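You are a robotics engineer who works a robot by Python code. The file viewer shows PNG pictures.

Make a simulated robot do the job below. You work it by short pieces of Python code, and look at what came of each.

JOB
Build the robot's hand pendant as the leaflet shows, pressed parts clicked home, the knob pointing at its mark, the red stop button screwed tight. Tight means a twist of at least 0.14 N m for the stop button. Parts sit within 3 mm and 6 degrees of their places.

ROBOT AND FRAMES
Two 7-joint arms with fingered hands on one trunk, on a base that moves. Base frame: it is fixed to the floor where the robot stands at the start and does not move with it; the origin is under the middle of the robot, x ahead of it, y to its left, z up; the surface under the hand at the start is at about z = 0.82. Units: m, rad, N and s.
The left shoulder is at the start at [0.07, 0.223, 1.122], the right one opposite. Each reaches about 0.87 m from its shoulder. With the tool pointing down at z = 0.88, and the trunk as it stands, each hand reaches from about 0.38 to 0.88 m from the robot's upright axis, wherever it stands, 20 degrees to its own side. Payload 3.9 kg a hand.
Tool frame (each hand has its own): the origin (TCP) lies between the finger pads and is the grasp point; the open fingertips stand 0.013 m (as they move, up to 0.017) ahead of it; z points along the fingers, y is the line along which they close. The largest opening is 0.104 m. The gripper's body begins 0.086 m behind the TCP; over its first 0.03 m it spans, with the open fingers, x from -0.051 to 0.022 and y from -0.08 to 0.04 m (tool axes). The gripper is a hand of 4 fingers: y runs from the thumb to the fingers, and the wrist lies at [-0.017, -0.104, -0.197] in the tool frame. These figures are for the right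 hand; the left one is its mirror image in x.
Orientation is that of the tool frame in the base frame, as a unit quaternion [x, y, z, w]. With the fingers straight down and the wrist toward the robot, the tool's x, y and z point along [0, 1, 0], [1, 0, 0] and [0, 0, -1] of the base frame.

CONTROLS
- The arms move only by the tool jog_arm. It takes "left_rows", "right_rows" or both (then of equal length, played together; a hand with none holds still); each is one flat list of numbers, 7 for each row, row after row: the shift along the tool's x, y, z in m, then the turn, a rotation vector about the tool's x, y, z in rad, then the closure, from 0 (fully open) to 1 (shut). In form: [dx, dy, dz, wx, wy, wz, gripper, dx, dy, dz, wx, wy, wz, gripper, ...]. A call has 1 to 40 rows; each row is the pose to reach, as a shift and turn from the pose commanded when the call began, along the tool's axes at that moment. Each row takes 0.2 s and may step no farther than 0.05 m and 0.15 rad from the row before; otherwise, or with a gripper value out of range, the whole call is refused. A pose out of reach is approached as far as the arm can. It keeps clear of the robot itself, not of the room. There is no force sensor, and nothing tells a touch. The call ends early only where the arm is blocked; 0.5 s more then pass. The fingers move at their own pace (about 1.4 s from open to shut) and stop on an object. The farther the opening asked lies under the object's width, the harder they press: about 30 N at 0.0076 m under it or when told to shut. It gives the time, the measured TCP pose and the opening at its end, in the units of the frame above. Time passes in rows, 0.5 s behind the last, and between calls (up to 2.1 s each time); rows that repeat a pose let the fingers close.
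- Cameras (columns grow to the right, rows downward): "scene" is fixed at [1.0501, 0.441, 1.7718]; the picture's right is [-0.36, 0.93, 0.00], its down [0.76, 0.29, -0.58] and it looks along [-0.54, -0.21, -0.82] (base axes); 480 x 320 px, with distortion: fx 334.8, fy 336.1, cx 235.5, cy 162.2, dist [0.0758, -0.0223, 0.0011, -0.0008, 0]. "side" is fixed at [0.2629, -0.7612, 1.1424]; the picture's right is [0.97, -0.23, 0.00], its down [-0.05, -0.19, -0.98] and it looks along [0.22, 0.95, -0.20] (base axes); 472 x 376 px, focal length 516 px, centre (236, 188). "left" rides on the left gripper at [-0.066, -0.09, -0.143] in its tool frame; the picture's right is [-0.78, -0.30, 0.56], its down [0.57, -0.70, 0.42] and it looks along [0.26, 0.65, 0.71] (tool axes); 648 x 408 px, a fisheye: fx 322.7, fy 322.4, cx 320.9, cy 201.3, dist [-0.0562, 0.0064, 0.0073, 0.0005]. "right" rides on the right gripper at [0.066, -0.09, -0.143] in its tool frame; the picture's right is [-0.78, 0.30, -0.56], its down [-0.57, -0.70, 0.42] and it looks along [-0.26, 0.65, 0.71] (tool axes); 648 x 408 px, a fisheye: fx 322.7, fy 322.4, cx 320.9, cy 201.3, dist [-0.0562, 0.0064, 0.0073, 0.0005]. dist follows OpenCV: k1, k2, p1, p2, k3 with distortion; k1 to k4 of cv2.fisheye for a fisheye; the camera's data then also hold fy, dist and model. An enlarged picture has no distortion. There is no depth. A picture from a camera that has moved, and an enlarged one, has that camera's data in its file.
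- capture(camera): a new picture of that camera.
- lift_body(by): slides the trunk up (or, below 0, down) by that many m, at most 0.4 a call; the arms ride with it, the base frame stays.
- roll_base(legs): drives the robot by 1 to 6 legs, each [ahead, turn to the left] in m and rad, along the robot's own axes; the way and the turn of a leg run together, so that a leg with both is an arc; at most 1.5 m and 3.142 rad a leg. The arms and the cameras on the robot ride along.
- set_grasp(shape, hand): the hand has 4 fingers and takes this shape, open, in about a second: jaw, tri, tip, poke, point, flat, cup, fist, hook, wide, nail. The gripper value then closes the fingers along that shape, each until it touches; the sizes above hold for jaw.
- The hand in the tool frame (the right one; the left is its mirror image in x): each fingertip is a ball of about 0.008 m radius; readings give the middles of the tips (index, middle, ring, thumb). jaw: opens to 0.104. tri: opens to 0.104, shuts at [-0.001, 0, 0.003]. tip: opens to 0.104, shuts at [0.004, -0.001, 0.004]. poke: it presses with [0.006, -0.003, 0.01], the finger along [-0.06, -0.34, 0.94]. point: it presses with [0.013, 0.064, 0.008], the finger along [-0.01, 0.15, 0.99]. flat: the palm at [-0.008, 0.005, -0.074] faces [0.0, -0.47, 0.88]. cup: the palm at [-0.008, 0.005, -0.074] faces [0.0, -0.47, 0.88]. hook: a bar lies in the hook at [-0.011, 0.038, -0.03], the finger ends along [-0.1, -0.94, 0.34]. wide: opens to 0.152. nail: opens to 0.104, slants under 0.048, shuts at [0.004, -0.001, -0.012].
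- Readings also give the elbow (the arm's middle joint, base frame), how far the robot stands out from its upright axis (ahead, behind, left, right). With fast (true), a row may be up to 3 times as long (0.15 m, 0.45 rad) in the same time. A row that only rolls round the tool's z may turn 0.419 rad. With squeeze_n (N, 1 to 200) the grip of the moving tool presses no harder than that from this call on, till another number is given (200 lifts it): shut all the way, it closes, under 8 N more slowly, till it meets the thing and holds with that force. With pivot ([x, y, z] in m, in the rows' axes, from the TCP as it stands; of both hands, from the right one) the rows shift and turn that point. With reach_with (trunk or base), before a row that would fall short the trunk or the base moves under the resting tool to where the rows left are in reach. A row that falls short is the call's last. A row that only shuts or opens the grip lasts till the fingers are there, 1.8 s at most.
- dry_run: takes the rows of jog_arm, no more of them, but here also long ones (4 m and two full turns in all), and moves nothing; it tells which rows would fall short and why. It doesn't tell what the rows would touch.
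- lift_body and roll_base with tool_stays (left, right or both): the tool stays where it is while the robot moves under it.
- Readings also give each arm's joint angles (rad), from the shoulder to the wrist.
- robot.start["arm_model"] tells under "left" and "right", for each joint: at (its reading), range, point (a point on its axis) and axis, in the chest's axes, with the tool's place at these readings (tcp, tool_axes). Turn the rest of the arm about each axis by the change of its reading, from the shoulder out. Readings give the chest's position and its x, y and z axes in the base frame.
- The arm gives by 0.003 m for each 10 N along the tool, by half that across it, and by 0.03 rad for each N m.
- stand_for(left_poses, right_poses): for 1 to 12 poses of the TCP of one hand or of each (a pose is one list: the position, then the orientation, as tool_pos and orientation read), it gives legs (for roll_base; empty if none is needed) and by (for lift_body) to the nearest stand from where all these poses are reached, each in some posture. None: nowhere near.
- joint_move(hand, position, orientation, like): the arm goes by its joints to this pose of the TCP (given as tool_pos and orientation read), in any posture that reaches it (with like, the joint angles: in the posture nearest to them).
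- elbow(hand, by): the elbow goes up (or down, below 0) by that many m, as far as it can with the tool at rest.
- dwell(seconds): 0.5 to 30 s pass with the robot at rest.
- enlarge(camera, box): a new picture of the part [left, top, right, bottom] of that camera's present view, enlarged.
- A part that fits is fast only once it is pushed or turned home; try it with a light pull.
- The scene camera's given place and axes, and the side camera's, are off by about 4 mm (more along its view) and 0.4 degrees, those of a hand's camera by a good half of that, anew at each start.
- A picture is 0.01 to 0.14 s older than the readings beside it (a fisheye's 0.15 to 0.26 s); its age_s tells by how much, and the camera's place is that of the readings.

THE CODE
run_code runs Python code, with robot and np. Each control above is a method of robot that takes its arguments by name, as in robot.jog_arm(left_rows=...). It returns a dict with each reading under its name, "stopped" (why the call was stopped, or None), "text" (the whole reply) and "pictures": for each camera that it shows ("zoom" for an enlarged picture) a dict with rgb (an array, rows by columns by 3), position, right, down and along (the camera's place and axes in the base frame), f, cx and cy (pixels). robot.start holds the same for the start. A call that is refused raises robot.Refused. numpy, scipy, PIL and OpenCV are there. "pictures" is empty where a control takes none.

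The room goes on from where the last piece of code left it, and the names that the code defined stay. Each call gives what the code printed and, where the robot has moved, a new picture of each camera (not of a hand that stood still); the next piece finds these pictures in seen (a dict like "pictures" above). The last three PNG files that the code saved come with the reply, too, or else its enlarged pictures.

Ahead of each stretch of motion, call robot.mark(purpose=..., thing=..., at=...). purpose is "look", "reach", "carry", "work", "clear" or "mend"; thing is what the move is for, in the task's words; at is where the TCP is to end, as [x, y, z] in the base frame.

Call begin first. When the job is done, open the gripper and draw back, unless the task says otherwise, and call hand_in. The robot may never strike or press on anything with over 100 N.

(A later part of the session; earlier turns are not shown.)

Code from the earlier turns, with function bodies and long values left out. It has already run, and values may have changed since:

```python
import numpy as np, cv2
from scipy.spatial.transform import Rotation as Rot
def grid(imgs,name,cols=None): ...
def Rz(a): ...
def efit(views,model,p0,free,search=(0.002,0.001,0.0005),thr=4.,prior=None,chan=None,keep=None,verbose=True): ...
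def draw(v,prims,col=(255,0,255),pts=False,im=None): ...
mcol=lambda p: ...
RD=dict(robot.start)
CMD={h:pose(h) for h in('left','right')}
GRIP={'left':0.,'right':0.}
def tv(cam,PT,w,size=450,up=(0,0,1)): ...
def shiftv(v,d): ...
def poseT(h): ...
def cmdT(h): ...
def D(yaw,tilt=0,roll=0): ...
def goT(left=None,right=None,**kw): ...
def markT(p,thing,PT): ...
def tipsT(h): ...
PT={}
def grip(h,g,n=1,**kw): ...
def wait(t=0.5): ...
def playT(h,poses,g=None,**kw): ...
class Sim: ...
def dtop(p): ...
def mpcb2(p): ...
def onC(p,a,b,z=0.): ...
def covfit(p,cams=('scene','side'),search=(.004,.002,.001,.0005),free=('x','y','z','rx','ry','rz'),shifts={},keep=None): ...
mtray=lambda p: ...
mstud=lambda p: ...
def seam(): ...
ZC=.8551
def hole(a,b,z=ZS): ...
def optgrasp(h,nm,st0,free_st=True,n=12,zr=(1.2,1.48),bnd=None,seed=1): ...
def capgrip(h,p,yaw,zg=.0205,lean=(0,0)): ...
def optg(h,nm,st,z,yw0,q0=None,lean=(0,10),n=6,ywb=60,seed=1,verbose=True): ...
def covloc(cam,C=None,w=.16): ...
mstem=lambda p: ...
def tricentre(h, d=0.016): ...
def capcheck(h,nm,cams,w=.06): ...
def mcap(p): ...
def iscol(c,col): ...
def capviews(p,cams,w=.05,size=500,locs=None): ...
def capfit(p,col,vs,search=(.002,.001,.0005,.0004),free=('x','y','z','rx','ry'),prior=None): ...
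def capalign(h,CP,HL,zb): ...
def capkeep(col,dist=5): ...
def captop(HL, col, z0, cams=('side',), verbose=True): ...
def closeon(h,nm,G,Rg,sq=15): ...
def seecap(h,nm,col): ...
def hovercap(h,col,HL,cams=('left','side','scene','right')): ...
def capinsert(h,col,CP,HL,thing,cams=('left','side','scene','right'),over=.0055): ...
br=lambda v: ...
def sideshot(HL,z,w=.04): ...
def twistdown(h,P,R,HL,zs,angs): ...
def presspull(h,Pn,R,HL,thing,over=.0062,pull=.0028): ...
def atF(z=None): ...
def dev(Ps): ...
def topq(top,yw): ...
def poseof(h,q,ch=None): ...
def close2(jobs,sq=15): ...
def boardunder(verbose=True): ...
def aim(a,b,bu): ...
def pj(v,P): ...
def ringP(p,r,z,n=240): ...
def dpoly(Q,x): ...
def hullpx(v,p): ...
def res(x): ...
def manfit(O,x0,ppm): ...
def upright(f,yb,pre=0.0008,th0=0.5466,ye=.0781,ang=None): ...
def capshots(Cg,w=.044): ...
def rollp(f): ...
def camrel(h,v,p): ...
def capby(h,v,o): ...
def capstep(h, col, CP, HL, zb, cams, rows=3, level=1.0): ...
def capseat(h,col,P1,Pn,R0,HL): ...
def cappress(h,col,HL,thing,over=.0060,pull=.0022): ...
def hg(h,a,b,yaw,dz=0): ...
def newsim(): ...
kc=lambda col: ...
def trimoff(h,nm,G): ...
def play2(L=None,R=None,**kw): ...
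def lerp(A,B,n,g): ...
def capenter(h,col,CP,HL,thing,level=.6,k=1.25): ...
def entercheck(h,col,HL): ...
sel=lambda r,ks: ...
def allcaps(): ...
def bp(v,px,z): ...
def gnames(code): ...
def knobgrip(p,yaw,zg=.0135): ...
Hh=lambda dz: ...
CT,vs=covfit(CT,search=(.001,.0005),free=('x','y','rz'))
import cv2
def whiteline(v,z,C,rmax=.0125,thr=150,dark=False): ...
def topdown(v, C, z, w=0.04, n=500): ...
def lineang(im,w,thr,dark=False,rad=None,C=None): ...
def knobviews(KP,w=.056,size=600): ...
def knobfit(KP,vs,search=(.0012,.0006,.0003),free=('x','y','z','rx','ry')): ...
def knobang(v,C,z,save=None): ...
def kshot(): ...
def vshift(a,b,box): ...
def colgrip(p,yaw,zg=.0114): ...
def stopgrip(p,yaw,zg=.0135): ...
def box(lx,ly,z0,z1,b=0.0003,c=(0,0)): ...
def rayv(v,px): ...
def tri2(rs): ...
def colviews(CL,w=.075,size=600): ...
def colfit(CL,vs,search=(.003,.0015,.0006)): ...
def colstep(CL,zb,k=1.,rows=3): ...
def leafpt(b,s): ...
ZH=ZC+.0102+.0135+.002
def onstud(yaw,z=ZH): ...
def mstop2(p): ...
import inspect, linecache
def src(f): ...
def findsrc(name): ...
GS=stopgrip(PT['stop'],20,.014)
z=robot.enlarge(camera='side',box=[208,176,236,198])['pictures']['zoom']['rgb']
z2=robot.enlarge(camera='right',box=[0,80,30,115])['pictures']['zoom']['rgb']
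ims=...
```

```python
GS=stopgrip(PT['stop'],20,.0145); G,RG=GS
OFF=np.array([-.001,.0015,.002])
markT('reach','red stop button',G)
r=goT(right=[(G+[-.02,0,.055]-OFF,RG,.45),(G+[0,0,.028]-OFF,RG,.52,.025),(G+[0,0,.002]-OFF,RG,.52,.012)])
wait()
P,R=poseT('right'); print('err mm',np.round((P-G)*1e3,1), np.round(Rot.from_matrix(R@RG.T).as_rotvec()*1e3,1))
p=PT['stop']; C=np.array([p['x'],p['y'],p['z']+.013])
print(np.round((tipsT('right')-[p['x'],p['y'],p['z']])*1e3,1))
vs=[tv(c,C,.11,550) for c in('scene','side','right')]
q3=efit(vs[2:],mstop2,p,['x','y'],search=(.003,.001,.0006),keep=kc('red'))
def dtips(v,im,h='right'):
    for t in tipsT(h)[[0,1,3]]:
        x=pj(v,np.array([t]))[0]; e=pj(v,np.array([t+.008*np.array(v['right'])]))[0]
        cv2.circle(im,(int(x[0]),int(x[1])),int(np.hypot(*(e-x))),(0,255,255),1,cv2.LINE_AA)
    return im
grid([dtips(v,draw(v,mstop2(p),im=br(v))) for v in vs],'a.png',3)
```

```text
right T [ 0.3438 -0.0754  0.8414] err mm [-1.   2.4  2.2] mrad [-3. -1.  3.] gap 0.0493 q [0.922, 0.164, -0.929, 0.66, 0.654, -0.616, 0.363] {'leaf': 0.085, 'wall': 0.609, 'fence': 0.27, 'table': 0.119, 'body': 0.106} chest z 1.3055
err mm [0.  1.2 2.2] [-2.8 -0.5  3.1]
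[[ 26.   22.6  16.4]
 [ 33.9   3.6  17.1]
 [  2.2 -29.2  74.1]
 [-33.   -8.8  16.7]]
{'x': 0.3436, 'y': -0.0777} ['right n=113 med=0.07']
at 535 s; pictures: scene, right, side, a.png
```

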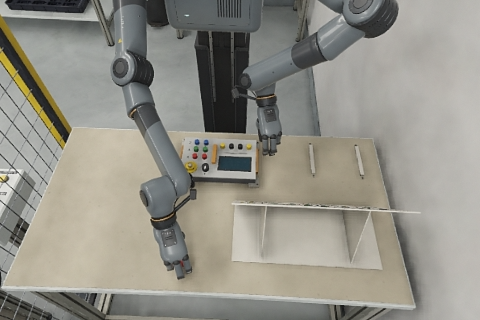

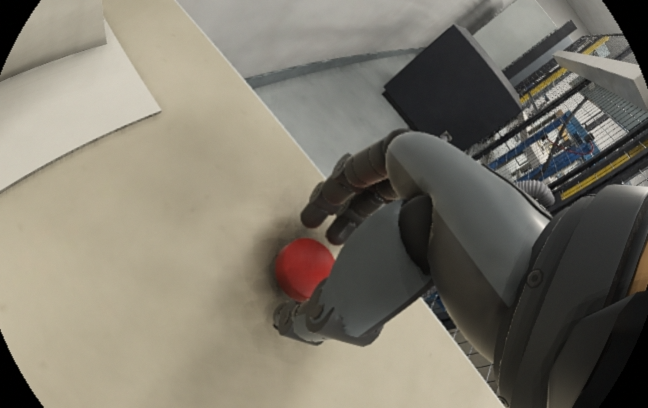

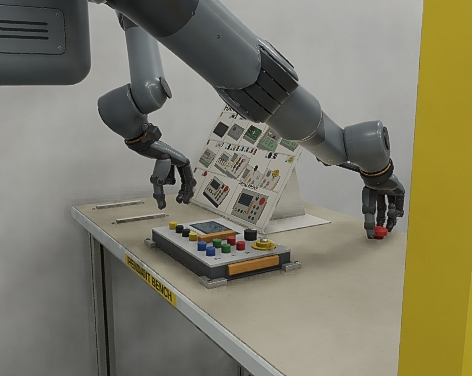

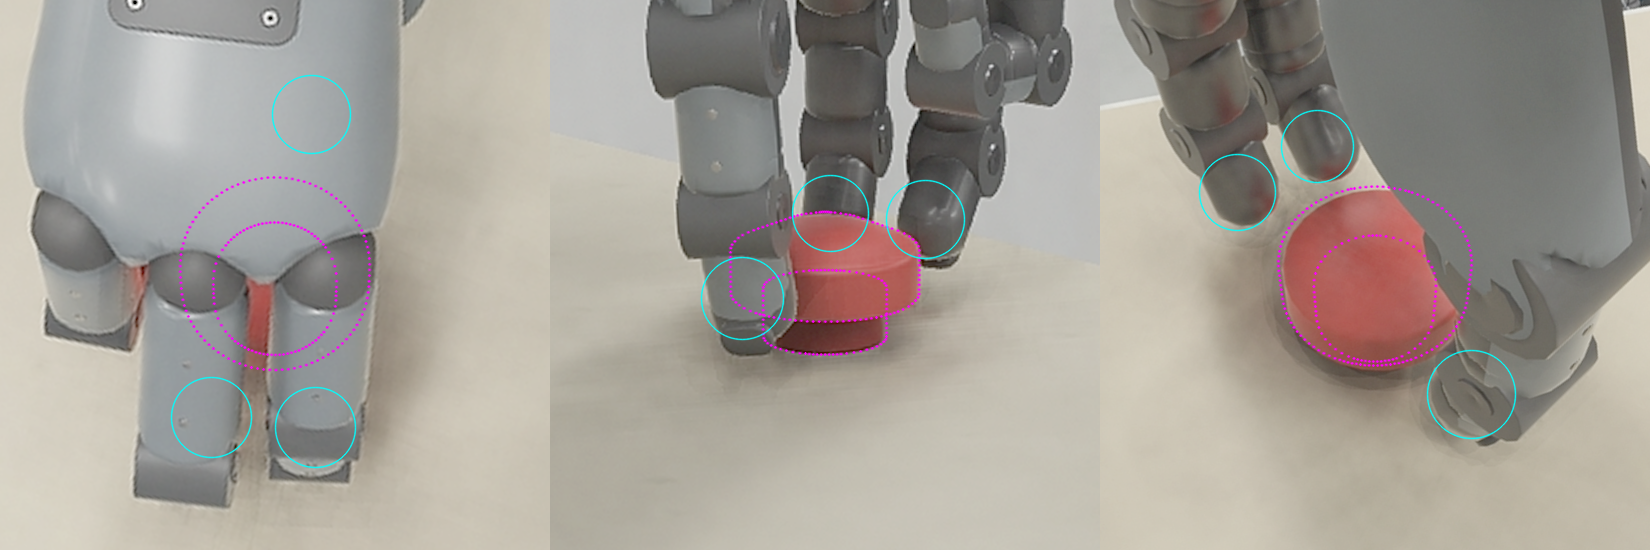

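```python
Pc,Rc=cmdT('right')
playT('right',[(Pc+[-.0004,-.0017,-.0026],Rc)]*2,g=.52,quiet=True)
P,R=poseT('right'); print('err mm',np.round((P-G)*1e3,1)); print(np.round((tipsT('right')-[p['x'],p['y'],p['z']])*1e3,1))
grip('right',1.,squeeze_n=12)
P,R=poseT('right'); print('err mm',np.round((P-G)*1e3,1)); print(np.round((tipsT('right')-[p['x'],p['y'],p['z']])*1e3,1))
vs=[tv(c,C,.09,550) for c in('side','right')]
qs=efit(vs[:1],mstop2,p,['x','z','rx','ry'],search=(.002,.001,.0006),keep=kc('red'),prior=dict(rx=.05,ry=.05))
q3=efit(vs[1:],mstop2,p,['x','y'],search=(.003,.001,.0006),keep=kc('red'))
grid([dtips(v,draw(v,mstop2(p),im=br(v))) for v in vs],'a.png',2)
```

```text
err mm [ 2.1 -2.  -0.5]
[[ 28.2  19.4  13.8]
 [ 36.    0.3  14.4]
 [  4.2 -32.6  71.3]
 [-30.9 -11.9  14. ]]
right gap 0.0307 [[8.4, 21.9, 4.1], [-10.9, 21.4, 3.7], [-29.9, -7.5, -54.7], [0.2, -26.1, 2.4]]
err mm [ 2.1 -1.7 -0.2]
[[ 18.8  14.6  14.1]
 [ 25.   -3.7  14.5]
 [  3.3 -31.8  72.4]
 [-23.5  -9.6  14.9]]
{'x': 0.3453, 'z': 0.8209, 'rx': -0.0074, 'ry': -0.0006} ['side n=91 med=0.06']
{'x': 0.3423, 'y': -0.0775} ['right n=121 med=0.05']
at 537 s; pictures: scene, right, side, a.png
```

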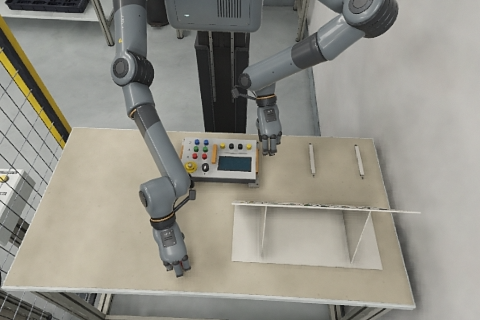

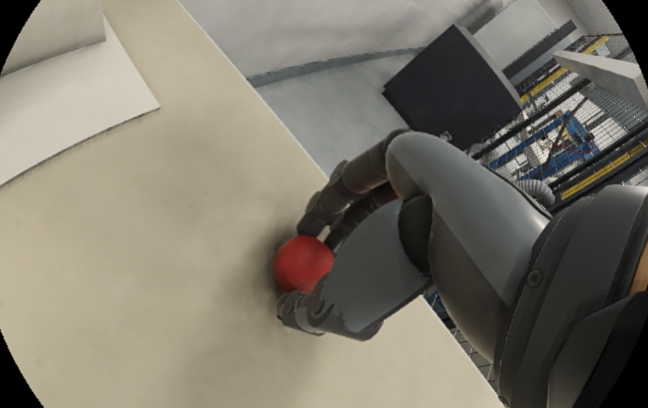

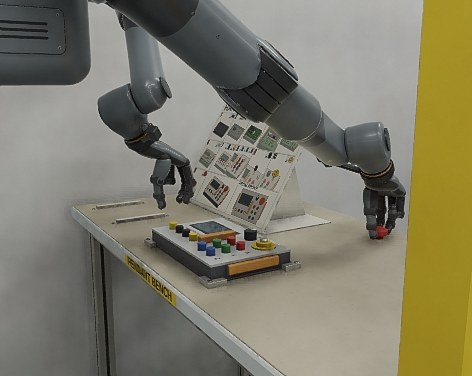

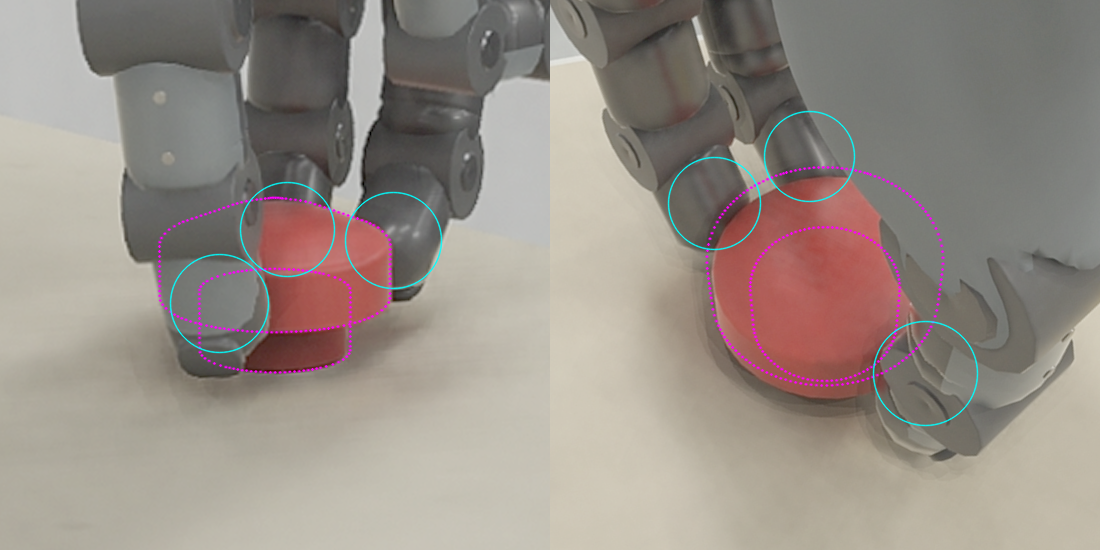

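```python
bu=boardunder(); Xs=onC(CT,.046,-.09); SD=np.array([Xs[0]+bu[0]+.09*bu[2], Xs[1]+bu[1]+.046*bu[2], .871]); print('SD',SD)
def circ3(t):
    A=np.array([2*(t[1]-t[0])[:2],2*(t[2]-t[0])[:2]]); b=np.array([t[1][:2]@t[1][:2]-t[0][:2]@t[0][:2],t[2][:2]@t[2][:2]-t[0][:2]@t[0][:2]]); c=np.linalg.solve(A,b); return c,np.linalg.norm(t[0][:2]-c)
P,R=poseT('right'); c_,r_=circ3(tipsT('right')[[0,1,3]]); print(c_,r_)
BI=R.T@(np.r_[c_,.8212]-P); BR=R.T; print('in hand',BI*1e3)
def btnpose(yaw,zb,d=(0,0)):
    Rr=Rz(np.radians(yaw-20))@R_PICK
    return np.array([SD[0]+d[0],SD[1]+d[1],zb])-Rr@BI,Rr
R_PICK=R.copy()
PH,RH=btnpose(170,.871+.009)
Pc,Rc=cmdT('right')
s=Sim(); s.jog('right',[(P+[0,0,.05],None),((.2,-.09,.925),Rz(np.radians(75))@R),(PH+[0.01,0,.022],RH),(PH,RH)])
markT('carry','red stop button',PH)
r=goT(right=[(Pc+[0,0,.012],Rc,1.,.008),(Pc+[-.005,0,.055],Rc,1.,.025),((.2,-.09,.925),Rz(np.radians(75))@R,1.),(PH+[0.01,0,.022],RH,1.),(PH,RH,1.,.012)])
wait()
P,R=poseT('right'); print('err mm',np.round((P-PH)*1e3,1), np.round(Rot.from_matrix(R@RH.T).as_rotvec()*1e3,1)); print(np.round(np.array(RD['right_fingertips'])*1e3,1).tolist())
def btn():
    P,R=poseT('right'); c=P+R@BI; n=R@BR@np.array([0,0,1.])
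    return dict(PT['stop'],x=c[0],y=c[1],z=c[2],rx=-n[1],ry=n[0],rz=0.)
B=btn(); C=np.array([SD[0],SD[1],.882])
vs=[tv(c,C,.09,550) for c in('side','scene','right','left')]
STUD=dict(x=SD[0],y=SD[1],z=.8411,r=.007,h=.030,z0=.024,b=.002)
grid([draw(v,mstud(STUD),(0,255,255),im=draw(v,mstop2(B),im=br(v))) for v in vs],'a.png',2)
```

```text
board vs cover mm [-0.42 -0.27] mrad 2.2 [[-0.1, -0.0], [-0.5, -0.4], [-0.5, -0.4], [-0.5, -0.4], [-0.6, -0.4], [-0.3, -0.3], [-0.3, -0.3], [-0.3, -0.3], [-0.4, -0.4], [-0.3, -0.3], [-0.3, -0.4]]
SD [ 0.0457 -0.0891  0.871 ]
[ 0.345  -0.0791] 0.024870704531119545
in hand [-0.6459 -1.5148 17.7718]
jog right q=[0.85, 0.58, -1.08, 1.59, 1.65, -1.74, -1.87] elb=[-0.08 -0.35  1.16] {'l.lim': 0.18}
right T [ 0.0427 -0.0881  0.8979] err mm [-1.7  1.4  0.1] mrad [ 0. -4. -2.] gap 0.0281 q [0.867, 0.571, -1.086, 1.578, 1.651, -1.731, -1.878] {'leaf': 0.15, 'wall': 0.603, 'fence': 0.155, 'table': 0.186, 'body': 0.162} chest z 1.308
err mm [-1.6  1.5  0.4] [ 0.1 -3.9 -1.6]
[[8.4, 21.9, 4.1], [-10.7, 19.9, 3.6], [-29.9, -4.3, -65.7], [0.6, -24.7, 2.9]]
at 544 s; pictures: scene, right, side, a.png
```

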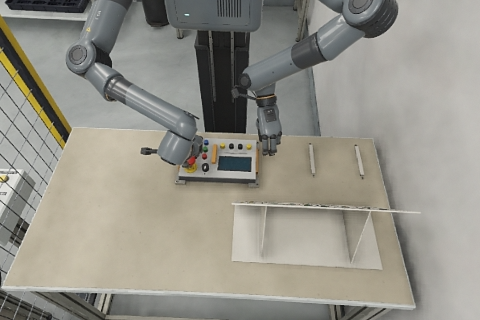

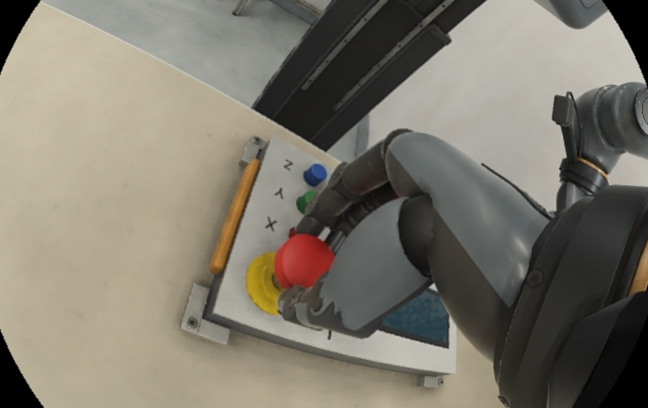

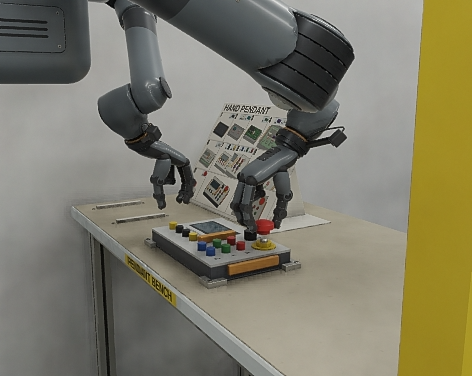

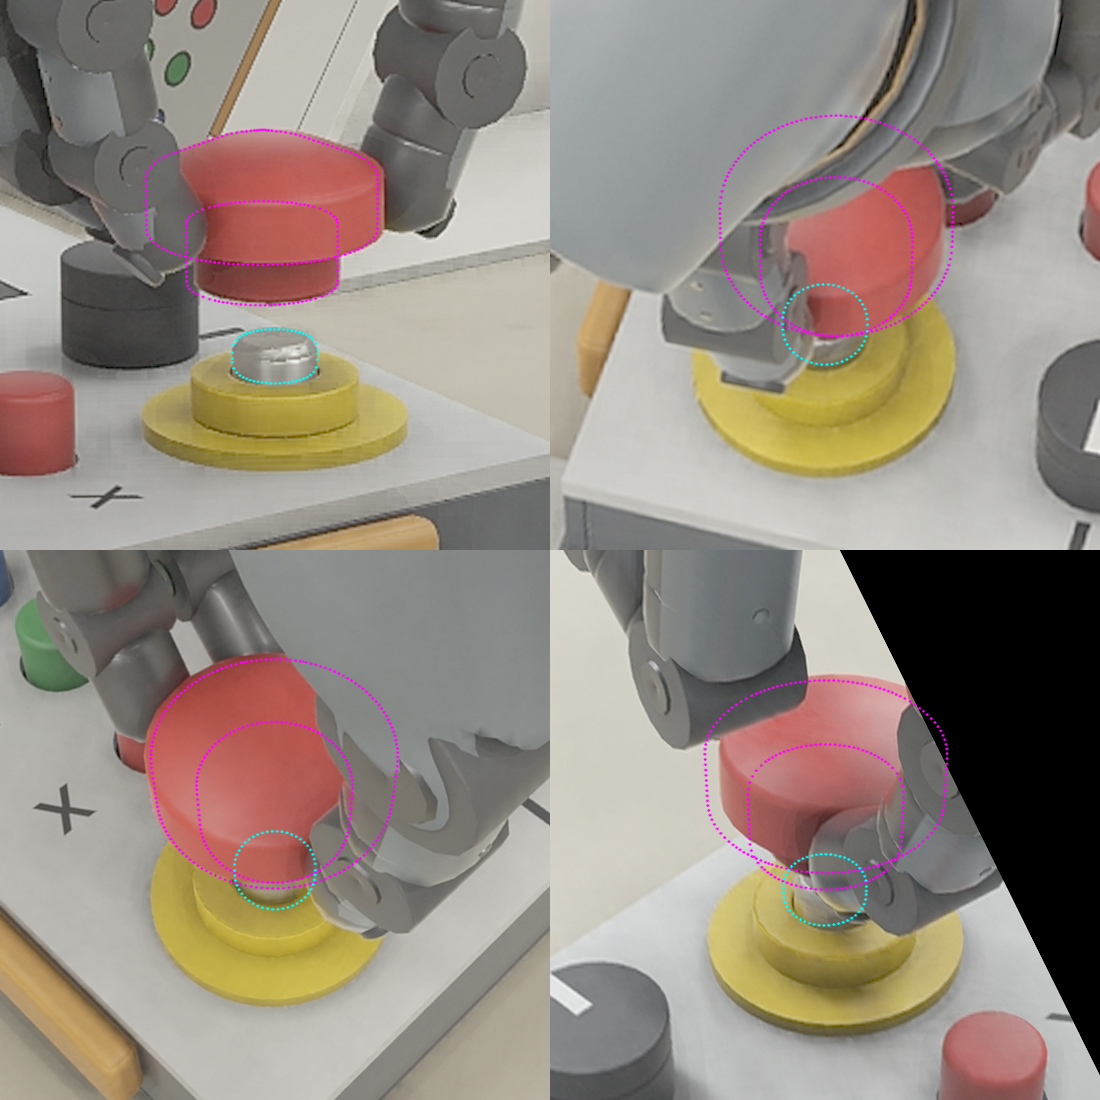

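```python
def bviews(z=.882,cams=('side','scene','right','left'),w=.08,size=560):
    C=np.array([SD[0],SD[1],z]); vs=[]
    for c in cams:
        v=tv(c,C,w,size)
        if c in('left','right'):
            try: v=shiftv(v,covloc(c,onC(CT,.0,-.06)))
            except Exception as ex: print(c,ex)
        vs.append(v)
    return vs
import io,contextlib
vs=bviews()
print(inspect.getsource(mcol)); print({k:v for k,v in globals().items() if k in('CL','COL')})
B=btn()
q=efit(vs,mstop2,B,['x','y','z','rx','ry'],search=(.003,.0012,.0006),keep=kc('red'),prior=dict(rx=.1,ry=.1))
for sub in ([0,1],[0,2],[0,3]):
    efit([vs[i] for i in sub],mstop2,q,['x','y','z','rx','ry'],search=(.0012,.0006),keep=kc('red'),prior=dict(rx=.05,ry=.05))
print('B',{k:round(float(B[k]),4) for k in('x','y','z','rx','ry')})
grid([draw(v,mstud(STUD),(0,255,255),im=draw(v,mstop2(q),im=br(v),pts=True)) for v in vs],'a.png',2)
```

```text
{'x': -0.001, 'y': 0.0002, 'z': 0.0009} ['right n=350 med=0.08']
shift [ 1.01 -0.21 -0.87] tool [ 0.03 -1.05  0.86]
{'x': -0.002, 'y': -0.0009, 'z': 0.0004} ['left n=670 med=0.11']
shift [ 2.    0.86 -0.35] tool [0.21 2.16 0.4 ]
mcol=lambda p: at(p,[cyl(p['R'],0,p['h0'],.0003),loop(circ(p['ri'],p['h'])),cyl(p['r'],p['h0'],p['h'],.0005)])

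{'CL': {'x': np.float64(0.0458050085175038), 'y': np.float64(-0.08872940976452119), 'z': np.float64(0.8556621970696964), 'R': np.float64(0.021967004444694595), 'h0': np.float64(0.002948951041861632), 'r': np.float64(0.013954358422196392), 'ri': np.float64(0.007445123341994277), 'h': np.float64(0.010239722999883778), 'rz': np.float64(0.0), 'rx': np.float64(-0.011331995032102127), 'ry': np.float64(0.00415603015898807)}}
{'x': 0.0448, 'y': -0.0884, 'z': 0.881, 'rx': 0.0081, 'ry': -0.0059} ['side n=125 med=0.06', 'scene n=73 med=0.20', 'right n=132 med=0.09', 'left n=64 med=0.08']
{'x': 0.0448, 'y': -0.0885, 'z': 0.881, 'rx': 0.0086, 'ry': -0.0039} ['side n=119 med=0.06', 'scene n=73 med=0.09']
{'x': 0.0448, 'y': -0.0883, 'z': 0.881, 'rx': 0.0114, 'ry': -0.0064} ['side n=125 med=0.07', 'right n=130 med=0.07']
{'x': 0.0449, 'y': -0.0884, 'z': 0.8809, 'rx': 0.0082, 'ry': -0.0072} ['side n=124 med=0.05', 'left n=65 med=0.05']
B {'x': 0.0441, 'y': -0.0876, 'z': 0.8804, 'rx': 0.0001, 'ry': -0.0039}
at 544 s; pictures: a.png
```

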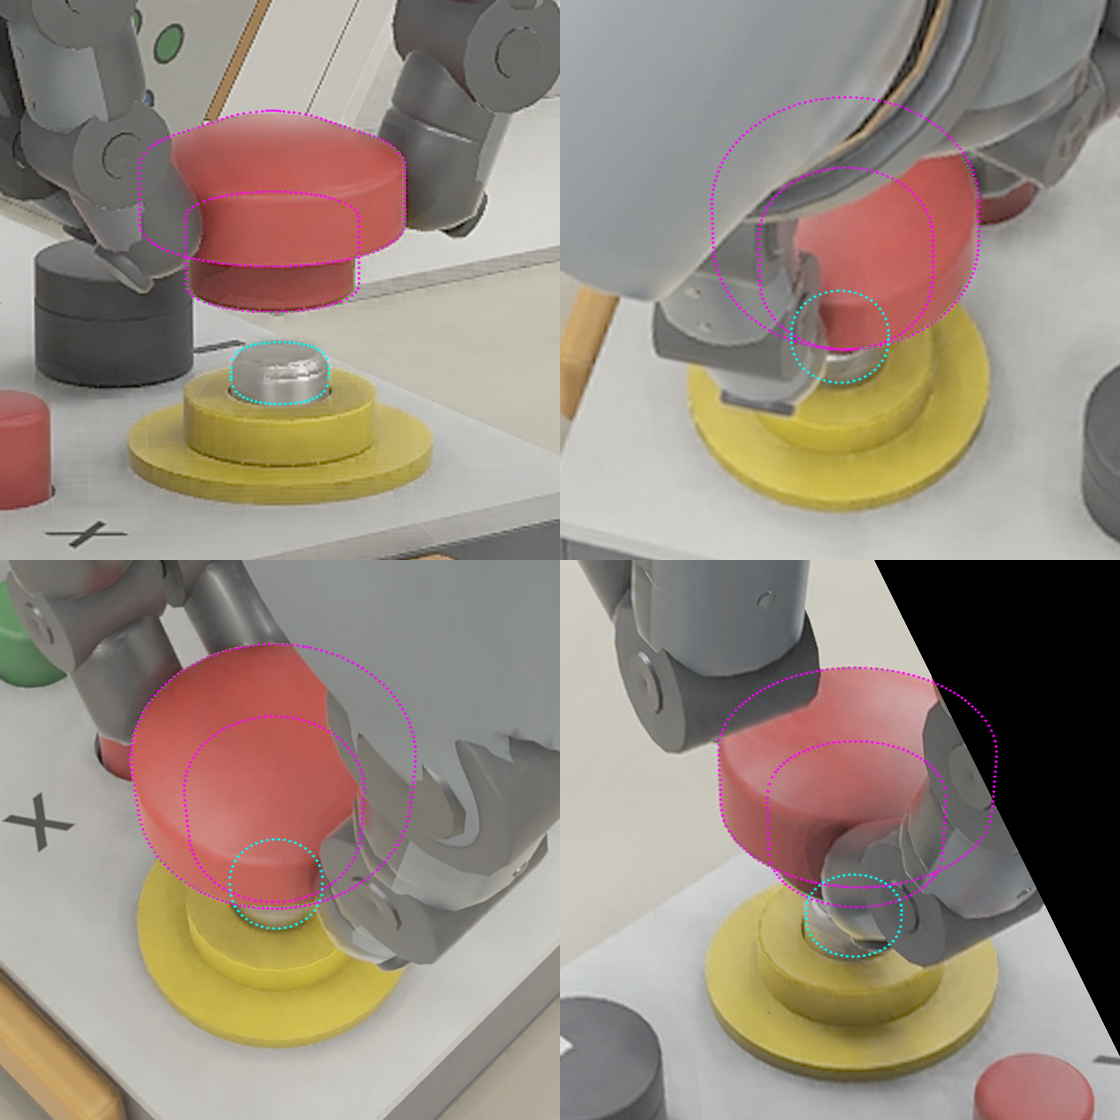

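```python
Bq=q
P,R=poseT('right')
# in-hand from the picture
BI=R.T@(np.array([Bq['x'],Bq['y'],Bq['z']])-P); print(BI*1e3)
Pc,Rc=cmdT('right'); d=np.array([SD[0]-Bq['x'],SD[1]+.0002-Bq['y'],0])
ps=[(Pc+d*min(1,(k+1)/2)+[0,0,-z],Rc) for k,z in enumerate([.003,.006,.008,.0095,.0105,.011])]
playT('right',ps,g=1.)
def bfit(cams=('side','scene'),z=.876,save=True,free=['x','y','z','rx','ry'],p0=None):
    vs=bviews(z,cams); B=p0 or btn()
    q=efit(vs,mstop2,B,free,search=(.002,.001,.0006),keep=kc('red'),prior={k:.05 for k in('rx','ry') if k in free})
    P,R=poseT('right'); Pc,Rc=cmdT('right')
    print('bottom over collar hub %.2f mm; off axis'%((q['z']-ZC-.0102)*1e3),np.round((np.array([q['x'],q['y']])-SD[:2])*1e3,1),'in hand',np.round(R.T@(np.array([q['x'],q['y'],q['z']])-P)*1e3,1),'read-cmd',np.round((P-Pc)*1e3,1))
    if save: grid([draw(v,mstop2(q),im=br(v)) for v in vs],'a.png',2)
    return q,vs
q,vs=bfit(('side','scene'))
```

```text
[ 0.038  -2.2971 17.179 ]
right T [ 0.0431 -0.0886  0.8875] err mm [-2.1  1.3  0.7] mrad [ 0. -4. -2.] gap 0.0282 q [0.86, 0.557, -1.098, 1.546, 1.635, -1.721, -1.899] {'leaf': 0.147, 'wall': 0.603, 'fence': 0.158, 'table': 0.174, 'body': 0.159} chest z 1.308
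{'x': 0.0451, 'y': -0.0889, 'z': 0.8701, 'rx': -0.0022, 'ry': 0.0041} ['side n=114 med=0.05', 'scene n=79 med=0.13']
bottom over collar hub 4.82 mm; off axis [-0.5  0.1] in hand [-0.  -2.3 17.3] read-cmd [-2.1  1.3  0.7]
at 545 s; pictures: scene, right, side, a.png
```

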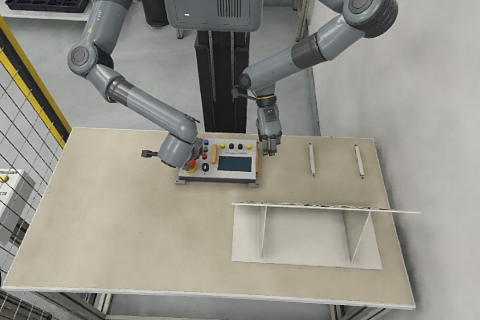

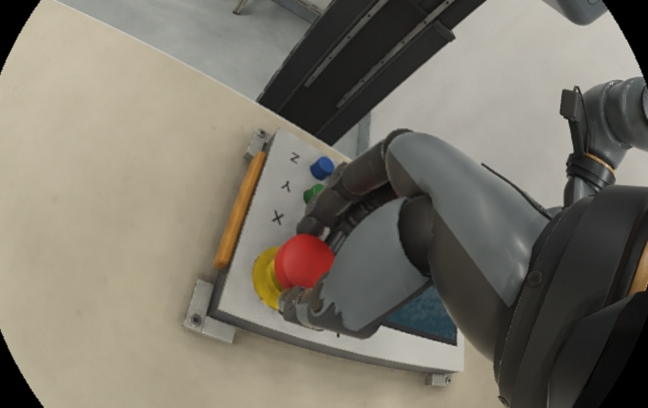

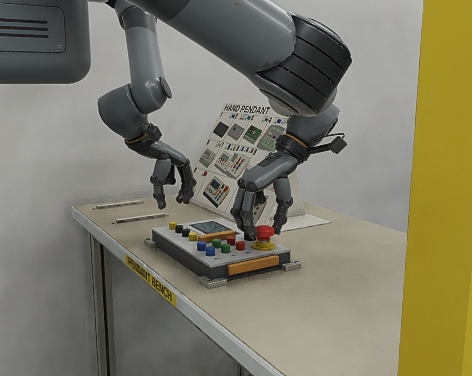

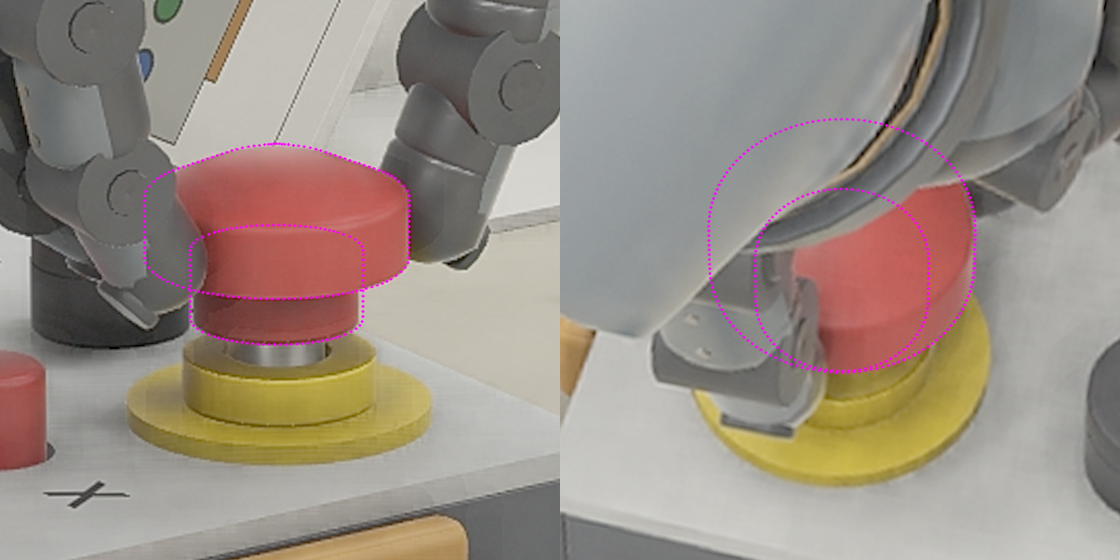

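```python
Pc,Rc=cmdT('right')
playT('right',[(Pc+[.0003,0,-.001],Rc),(Pc+[.0004,0,-.002],Rc)],g=1.)
q,vs=bfit(('side','scene'))
```

```text
right T [ 0.0433 -0.0885  0.8872] err mm [-2.4  1.5  2.4] mrad [ 0. -4. -2.] gap 0.0287 q [0.86, 0.553, -1.098, 1.539, 1.635, -1.721, -1.902] {'leaf': 0.147, 'wall': 0.603, 'fence': 0.159, 'table': 0.172, 'body': 0.159} chest z 1.307
{'x': 0.0452, 'y': -0.0888, 'z': 0.8701, 'rx': -0.0008, 'ry': 0.003} ['side n=115 med=0.04', 'scene n=75 med=0.13']
bottom over collar hub 4.80 mm; off axis [-0.4  0.2] in hand [ 0.  -2.3 17.1] read-cmd [-2.4  1.5  2.4]
at 546 s; pictures: scene, side, a.png
```

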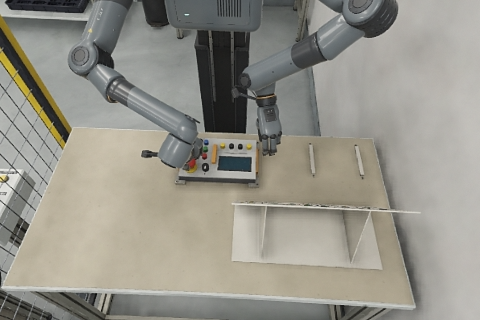

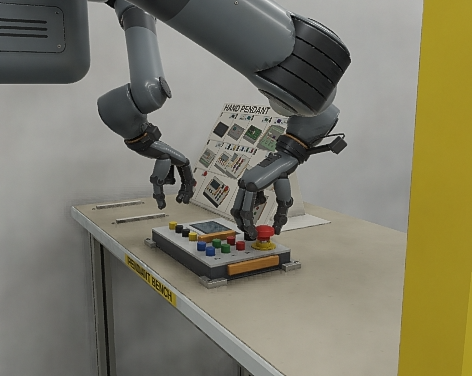

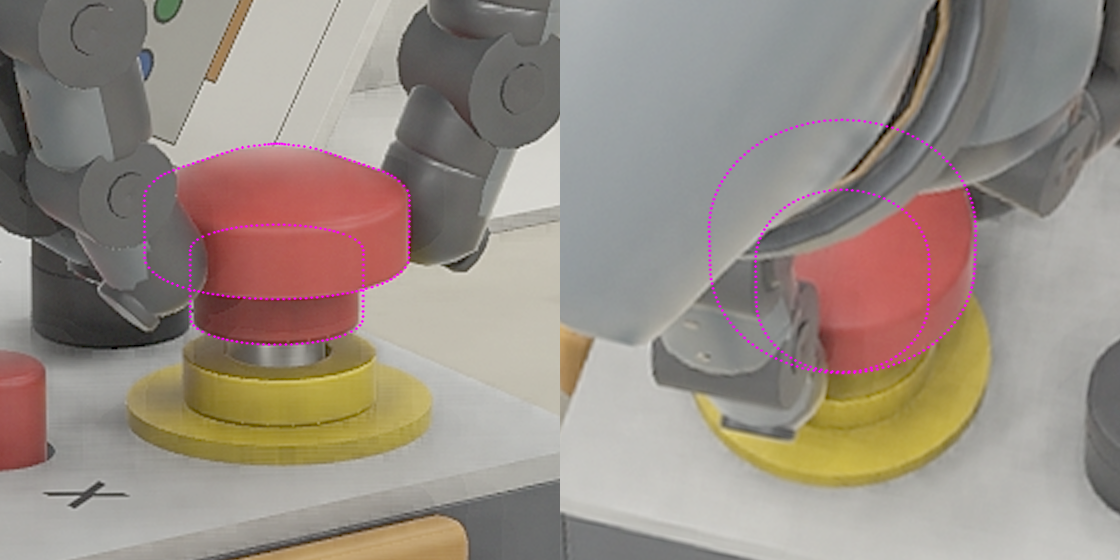

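```python
def yawof(R): return np.degrees(np.arctan2(R[1,1],R[0,1]))
def turnrows(dyaw,dz,shift=(0,0),step=7.5):
    Pc,Rc=cmdT('right'); Cc=Pc+Rc@BI; Cc[2]=0; n=int(np.ceil(abs(dyaw)/step))+1
    u=np.r_[.5,np.ones(n-2),.5].cumsum(); u/=u[-1]; ps=[]
    for t in u:
        dR=Rz(np.radians(dyaw*t)); ps.append((Cc+dR@(Pc-Cc)+np.r_[shift,dz]*t,dR@Rc))
    return ps
print(yawof(cmdT('right')[1]))
ps=turnrows(-50,0.)
markT('work','red stop button',ps[-1][0])
playT('right',ps,g=1.)
print(np.round(np.array(RD['right_fingertips'])*1e3,1).tolist())
wait()
q,vs=bfit(('side','scene','right','left'))
```

```text
170.07440338649357
right T [ 0.0446 -0.0878  0.8869] err mm [-2.   0.8  2.1] mrad [ 2. -1.  2.] gap 0.0289 q [0.623, 0.761, -0.932, 1.803, 1.567, -1.286, -1.232] {'leaf': 0.148, 'wall': 0.604, 'fence': 0.092, 'table': 0.172, 'body': 0.184} chest z 1.3042
[[9.3, 21.0, 4.0], [-11.1, 19.8, 3.4], [-29.9, -4.3, -65.7], [0.6, -25.0, 2.9]]
{'x': -0.0003, 'y': 0.0001, 'z': 0.0005} ['right n=717 med=0.08']
shift [ 0.3  -0.1  -0.55] tool [-0.2  -0.25  0.54]
{'x': -0.0021, 'y': -0.0014, 'z': 0.0005} ['left n=676 med=0.09']
shift [ 2.14  1.41 -0.5 ] tool [0.68 2.46 0.55]
{'x': 0.0456, 'y': -0.0885, 'z': 0.8699, 'rx': 0.0014, 'ry': 0.002} ['side n=132 med=0.05', 'scene n=131 med=0.23', 'right n=138 med=0.07', 'left n=58 med=0.31']
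bottom over collar hub 4.65 mm; off axis [-0.1  0.6] in hand [-0.4 -1.3 16.8] read-cmd [-1.9  0.8  2. ]
at 548 s; pictures: scene, right, side, a.png
```

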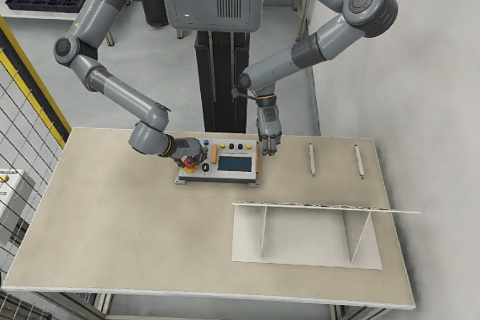

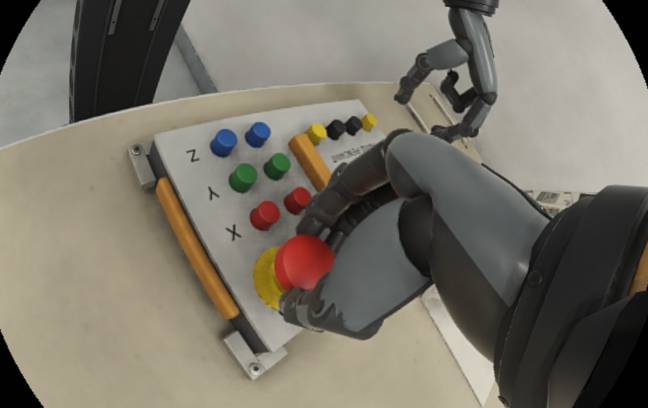

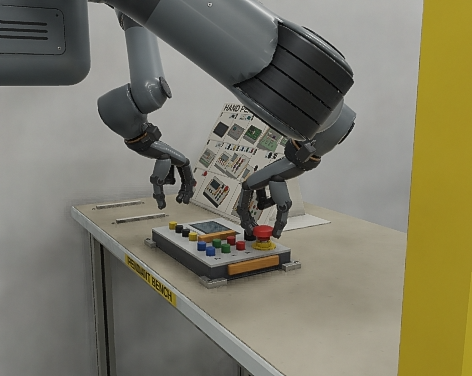

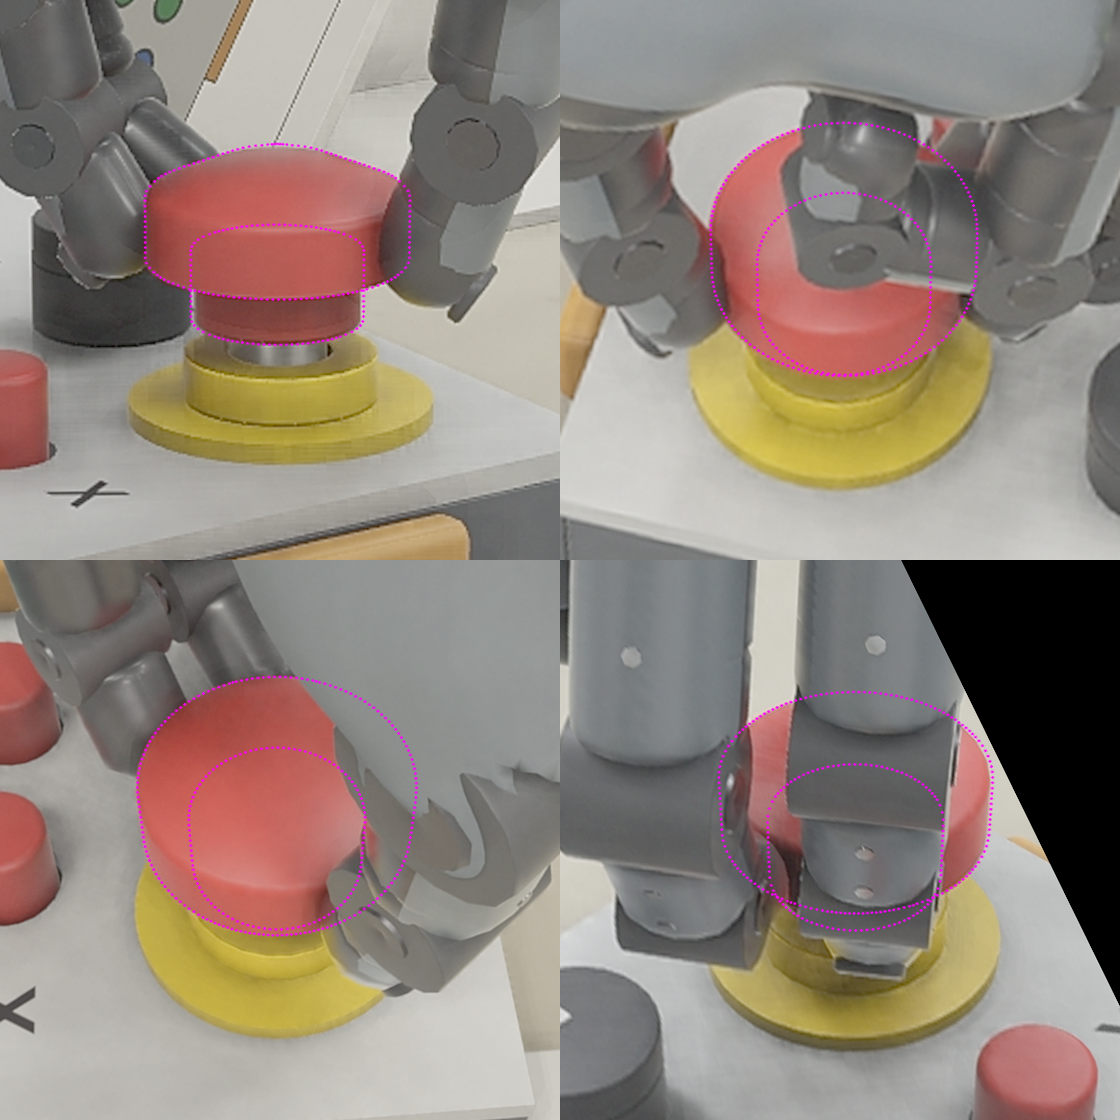

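```python
P,R=poseT('right'); BI=np.array([-.0003,-.0016,.0169])
ps=turnrows(-110,-.0002,(0,-.0005))
playT('right',ps,g=1.)
print(np.round(np.array(RD['right_fingertips'])*1e3,1).tolist())
q,vs=bfit(('side','scene','left'))
```

```text
right T [ 0.0476 -0.0876  0.886 ] err mm [-1.1  2.   1.4] mrad [ 1. -3.  6.] gap 0.0282 q [-0.065, 0.415, -0.81, 2.08, -0.192, -1.21, 0.733] {'leaf': 0.153, 'wall': 0.602, 'fence': 0.183, 'table': 0.142, 'body': 0.061} chest z 1.3041
[[9.3, 21.0, 4.0], [-11.1, 19.8, 3.4], [-29.9, -4.3, -65.7], [-1.3, -25.9, 2.9]]
{'x': -0.0019, 'y': -0.0017, 'z': 0.0006} ['left n=644 med=0.07']
shift [ 1.89  1.73 -0.63] tool [1.07 2.31 0.67]
{'x': 0.0465, 'y': -0.088, 'z': 0.8695, 'rx': 0.0019, 'ry': -0.0045} ['side n=109 med=0.12', 'scene n=7 med=0.10', 'left n=165 med=0.07']
bottom over collar hub 4.23 mm; off axis [0.8 1.1] in hand [-0.2 -1.5 16.4] read-cmd [-1.1  2.   1.4]
at 552 s; pictures: scene, right, side, a.png
```

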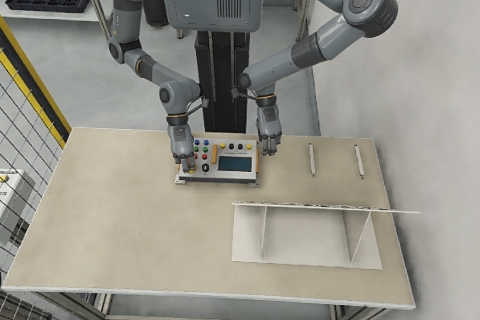

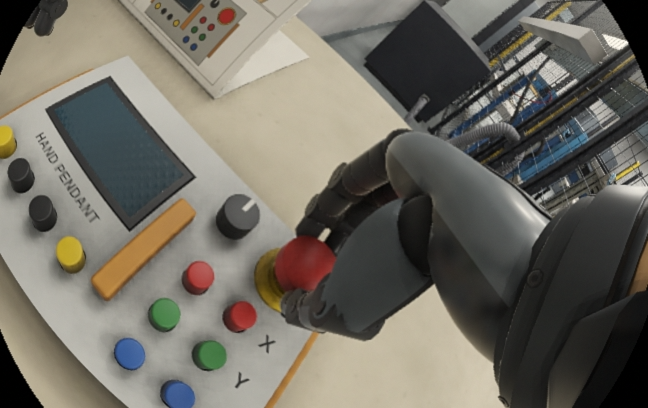

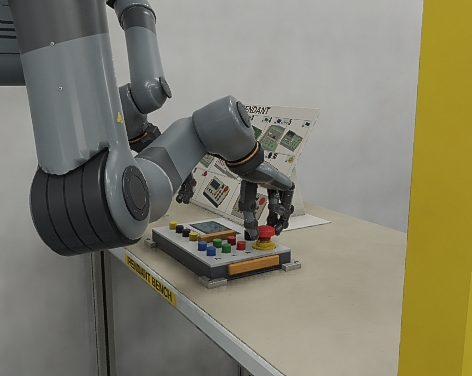

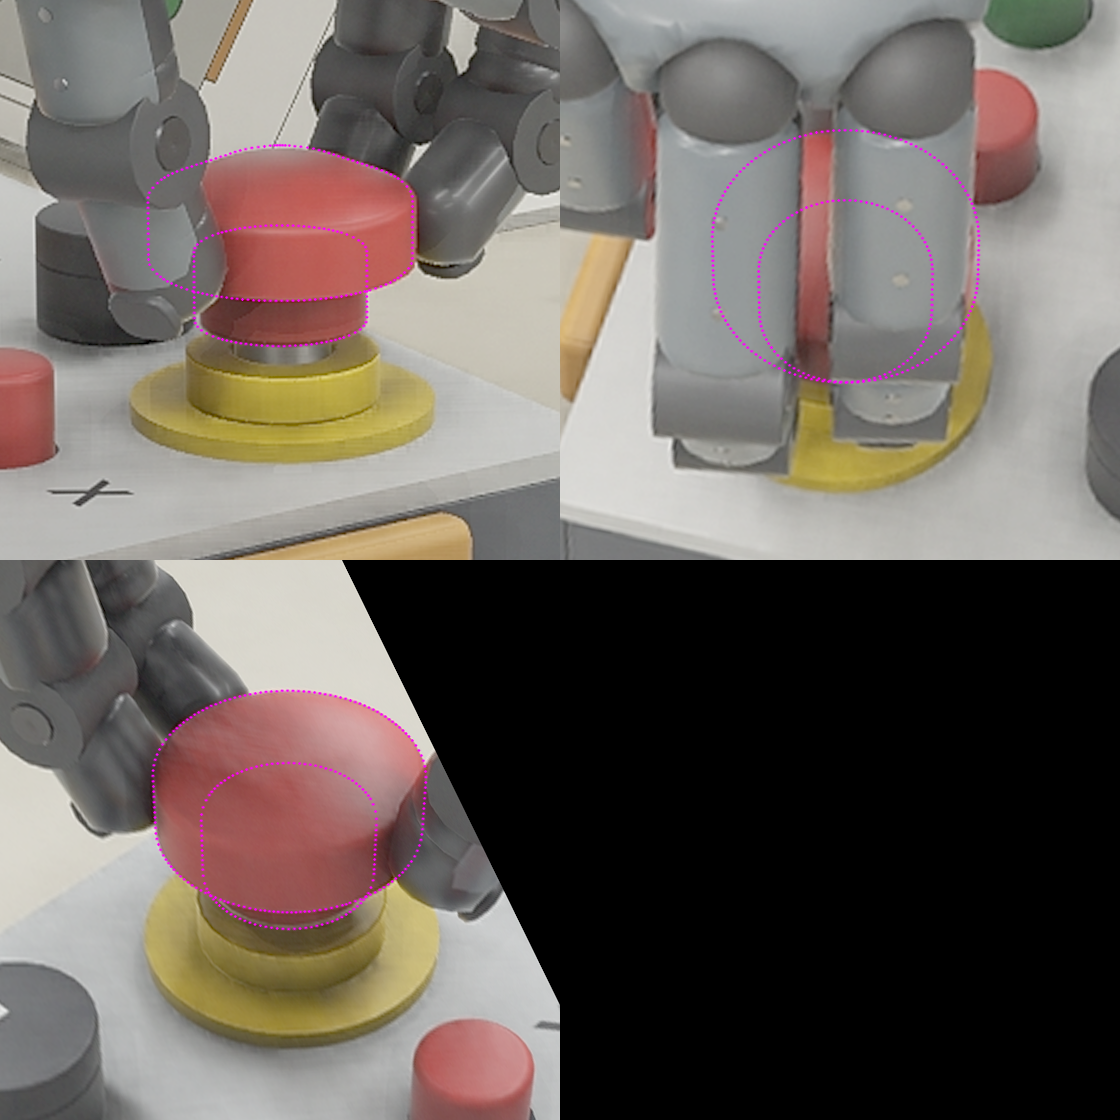

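```python
Pc,Rc=cmdT('right'); print('cmd axis - SD',np.round((Pc+Rc@BI-SD)*1e3,1))
RB=Rz(np.radians(-yawof(Rc)))@Rc      # tool orientation at yaw 0
def axoff(yaw): return np.array([np.interp(yaw,[10,120,185],[.0002,.0012,.0012]),np.interp(yaw,[10,120,185],[-.0020,-.0008,-.0006])])
def spose(yaw,zb):
    R=Rz(np.radians(yaw))@RB; return np.r_[SD[:2]+axoff(yaw),zb]-R@BI,R
def ease(n):
    u=np.r_[.5,np.ones(n-2),.5].cumsum(); return u/u[-1]
GO=.575
def backrows(y0,y1,z0,z1,rise=.005):
    rows=[spose(y0,z0+.001)+(GO,),spose(y0,z0+.002)+(GO,)]
    n=int(np.ceil((y1-y0)/8.2))+1
    for k,t in enumerate(ease(n)):
        h=min(1,(k+1)/2,(n-1-k)/3); rows.append(spose(y0+(y1-y0)*t,z0+.002*(1-t)+(z1-z0)*t+rise*h)+(GO,))
    return rows
def fwdrows(y0,y1,z0,z1,g=1.):
    n=int(np.ceil((y0-y1)/8.2))+1
    return [spose(y0+(y1-y0)*t,z0+(z1-z0)*t)+(g,) for t in ease(n)]
zb=q['z']; z0=(Pc+Rc@BI)[2]; print(zb,z0)
print('to first row',np.round((spose(10,z0)[0]-Pc)*1e3,1))
rows=backrows(10,185,z0,zb)
s=Sim(); s.jog('right',[(r[0],r[1]) for r in rows])
play2(R=rows,dry=True)
```

```text
cmd axis - SD [ 1.9 -1.  -3.3]
0.8695282274638324 0.8676700684406942
to first row [-1.7 -1.   0. ]
jog right q=[0.92, 0.52, -1.17, 1.53, 1.62, -1.8, -2.08] elb=[-0.07 -0.33  1.17] {'l.lim': 0.18, 'r.fence': 0.055, 'r.body': 0.059, 'arms': 0.059}
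25 rows: every row is in reach
right fingertips at the last pose, as now bent (base frame): [[0.497, 0.068, 0.882], [0.49, 0.087, 0.882], [0.506, 0.114, 0.951], [0.537, 0.096, 0.883]]
at 552 s; pictures: scene, side
```

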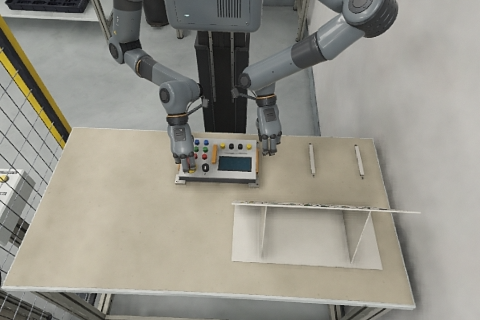

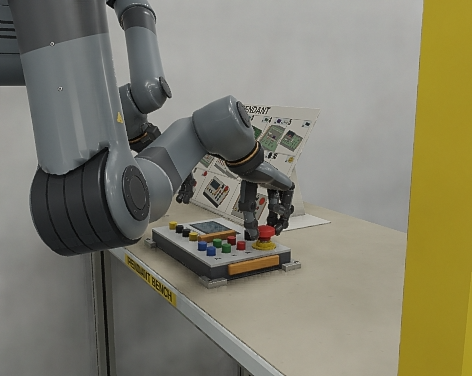

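```python
def axoff(yaw): return np.array([np.interp(yaw,[10,120,185],[.0010,.0016,.0015]),np.interp(yaw,[10,120,185],[-.0021,-.0010,-.0006])])
def tiprad():
    t=tipsT('right')[[0,1,3]]; return np.round(np.linalg.norm(t[:,:2]-SD[:2],axis=1)*1e3,1), np.round((t[:,2]-ZC)*1e3,1)
print(tiprad())
rows=backrows(10,185,z0,zb)
markT('work','red stop button',rows[-1][0])
grip('right',GO); print(tiprad())
assert tiprad()[0].min()>27.5
play2(R=rows)
print(tiprad())
vs=bviews(.876,('side','scene'))
q=efit(vs,mstop2,q,['x','y','z','rx','ry'],search=(.002,.001,.0006),keep=kc('red'),prior=dict(rx=.05,ry=.05))
print('gap %.2f'%((q['z']-ZC-.0102)*1e3))
grid([dtips(v,draw(v,mstop2(q),im=br(v))) for v in vs],'a.png',2)
```

```text
(array([25.5, 24.2, 23.6]), array([27.3, 27.9, 27.5]))
right gap 0.0444 [[9.4, 29.5, 3.7], [-11.1, 30.1, 3.8], [-30.7, -7.6, -55.0], [0.4, -30.9, 3.0]]
(array([32.5, 32.8, 29.7]), array([28.4, 28.3, 27.9]))
right T [ 0.0456 -0.0882  0.8888] err mm [-0.3  1.9  2.3] mrad [ 2.  1. -1.] gap 0.0445 q [0.923, 0.508, -1.169, 1.51, 1.618, -1.808, -2.089] {'leaf': 0.126, 'wall': 0.575, 'fence': 0.177, 'table': 0.174, 'body': 0.154} chest z 1.3058
(array([30.8, 32.5, 30.8]), array([30.5, 30.5, 30.1]))
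{'x': 0.0393, 'y': -0.0982, 'z': 0.8733, 'rx': 0.0057, 'ry': 0.0232} ['side n=109 med=0.08']
gap 8.03
at 558 s; pictures: scene, right, side, a.png
```

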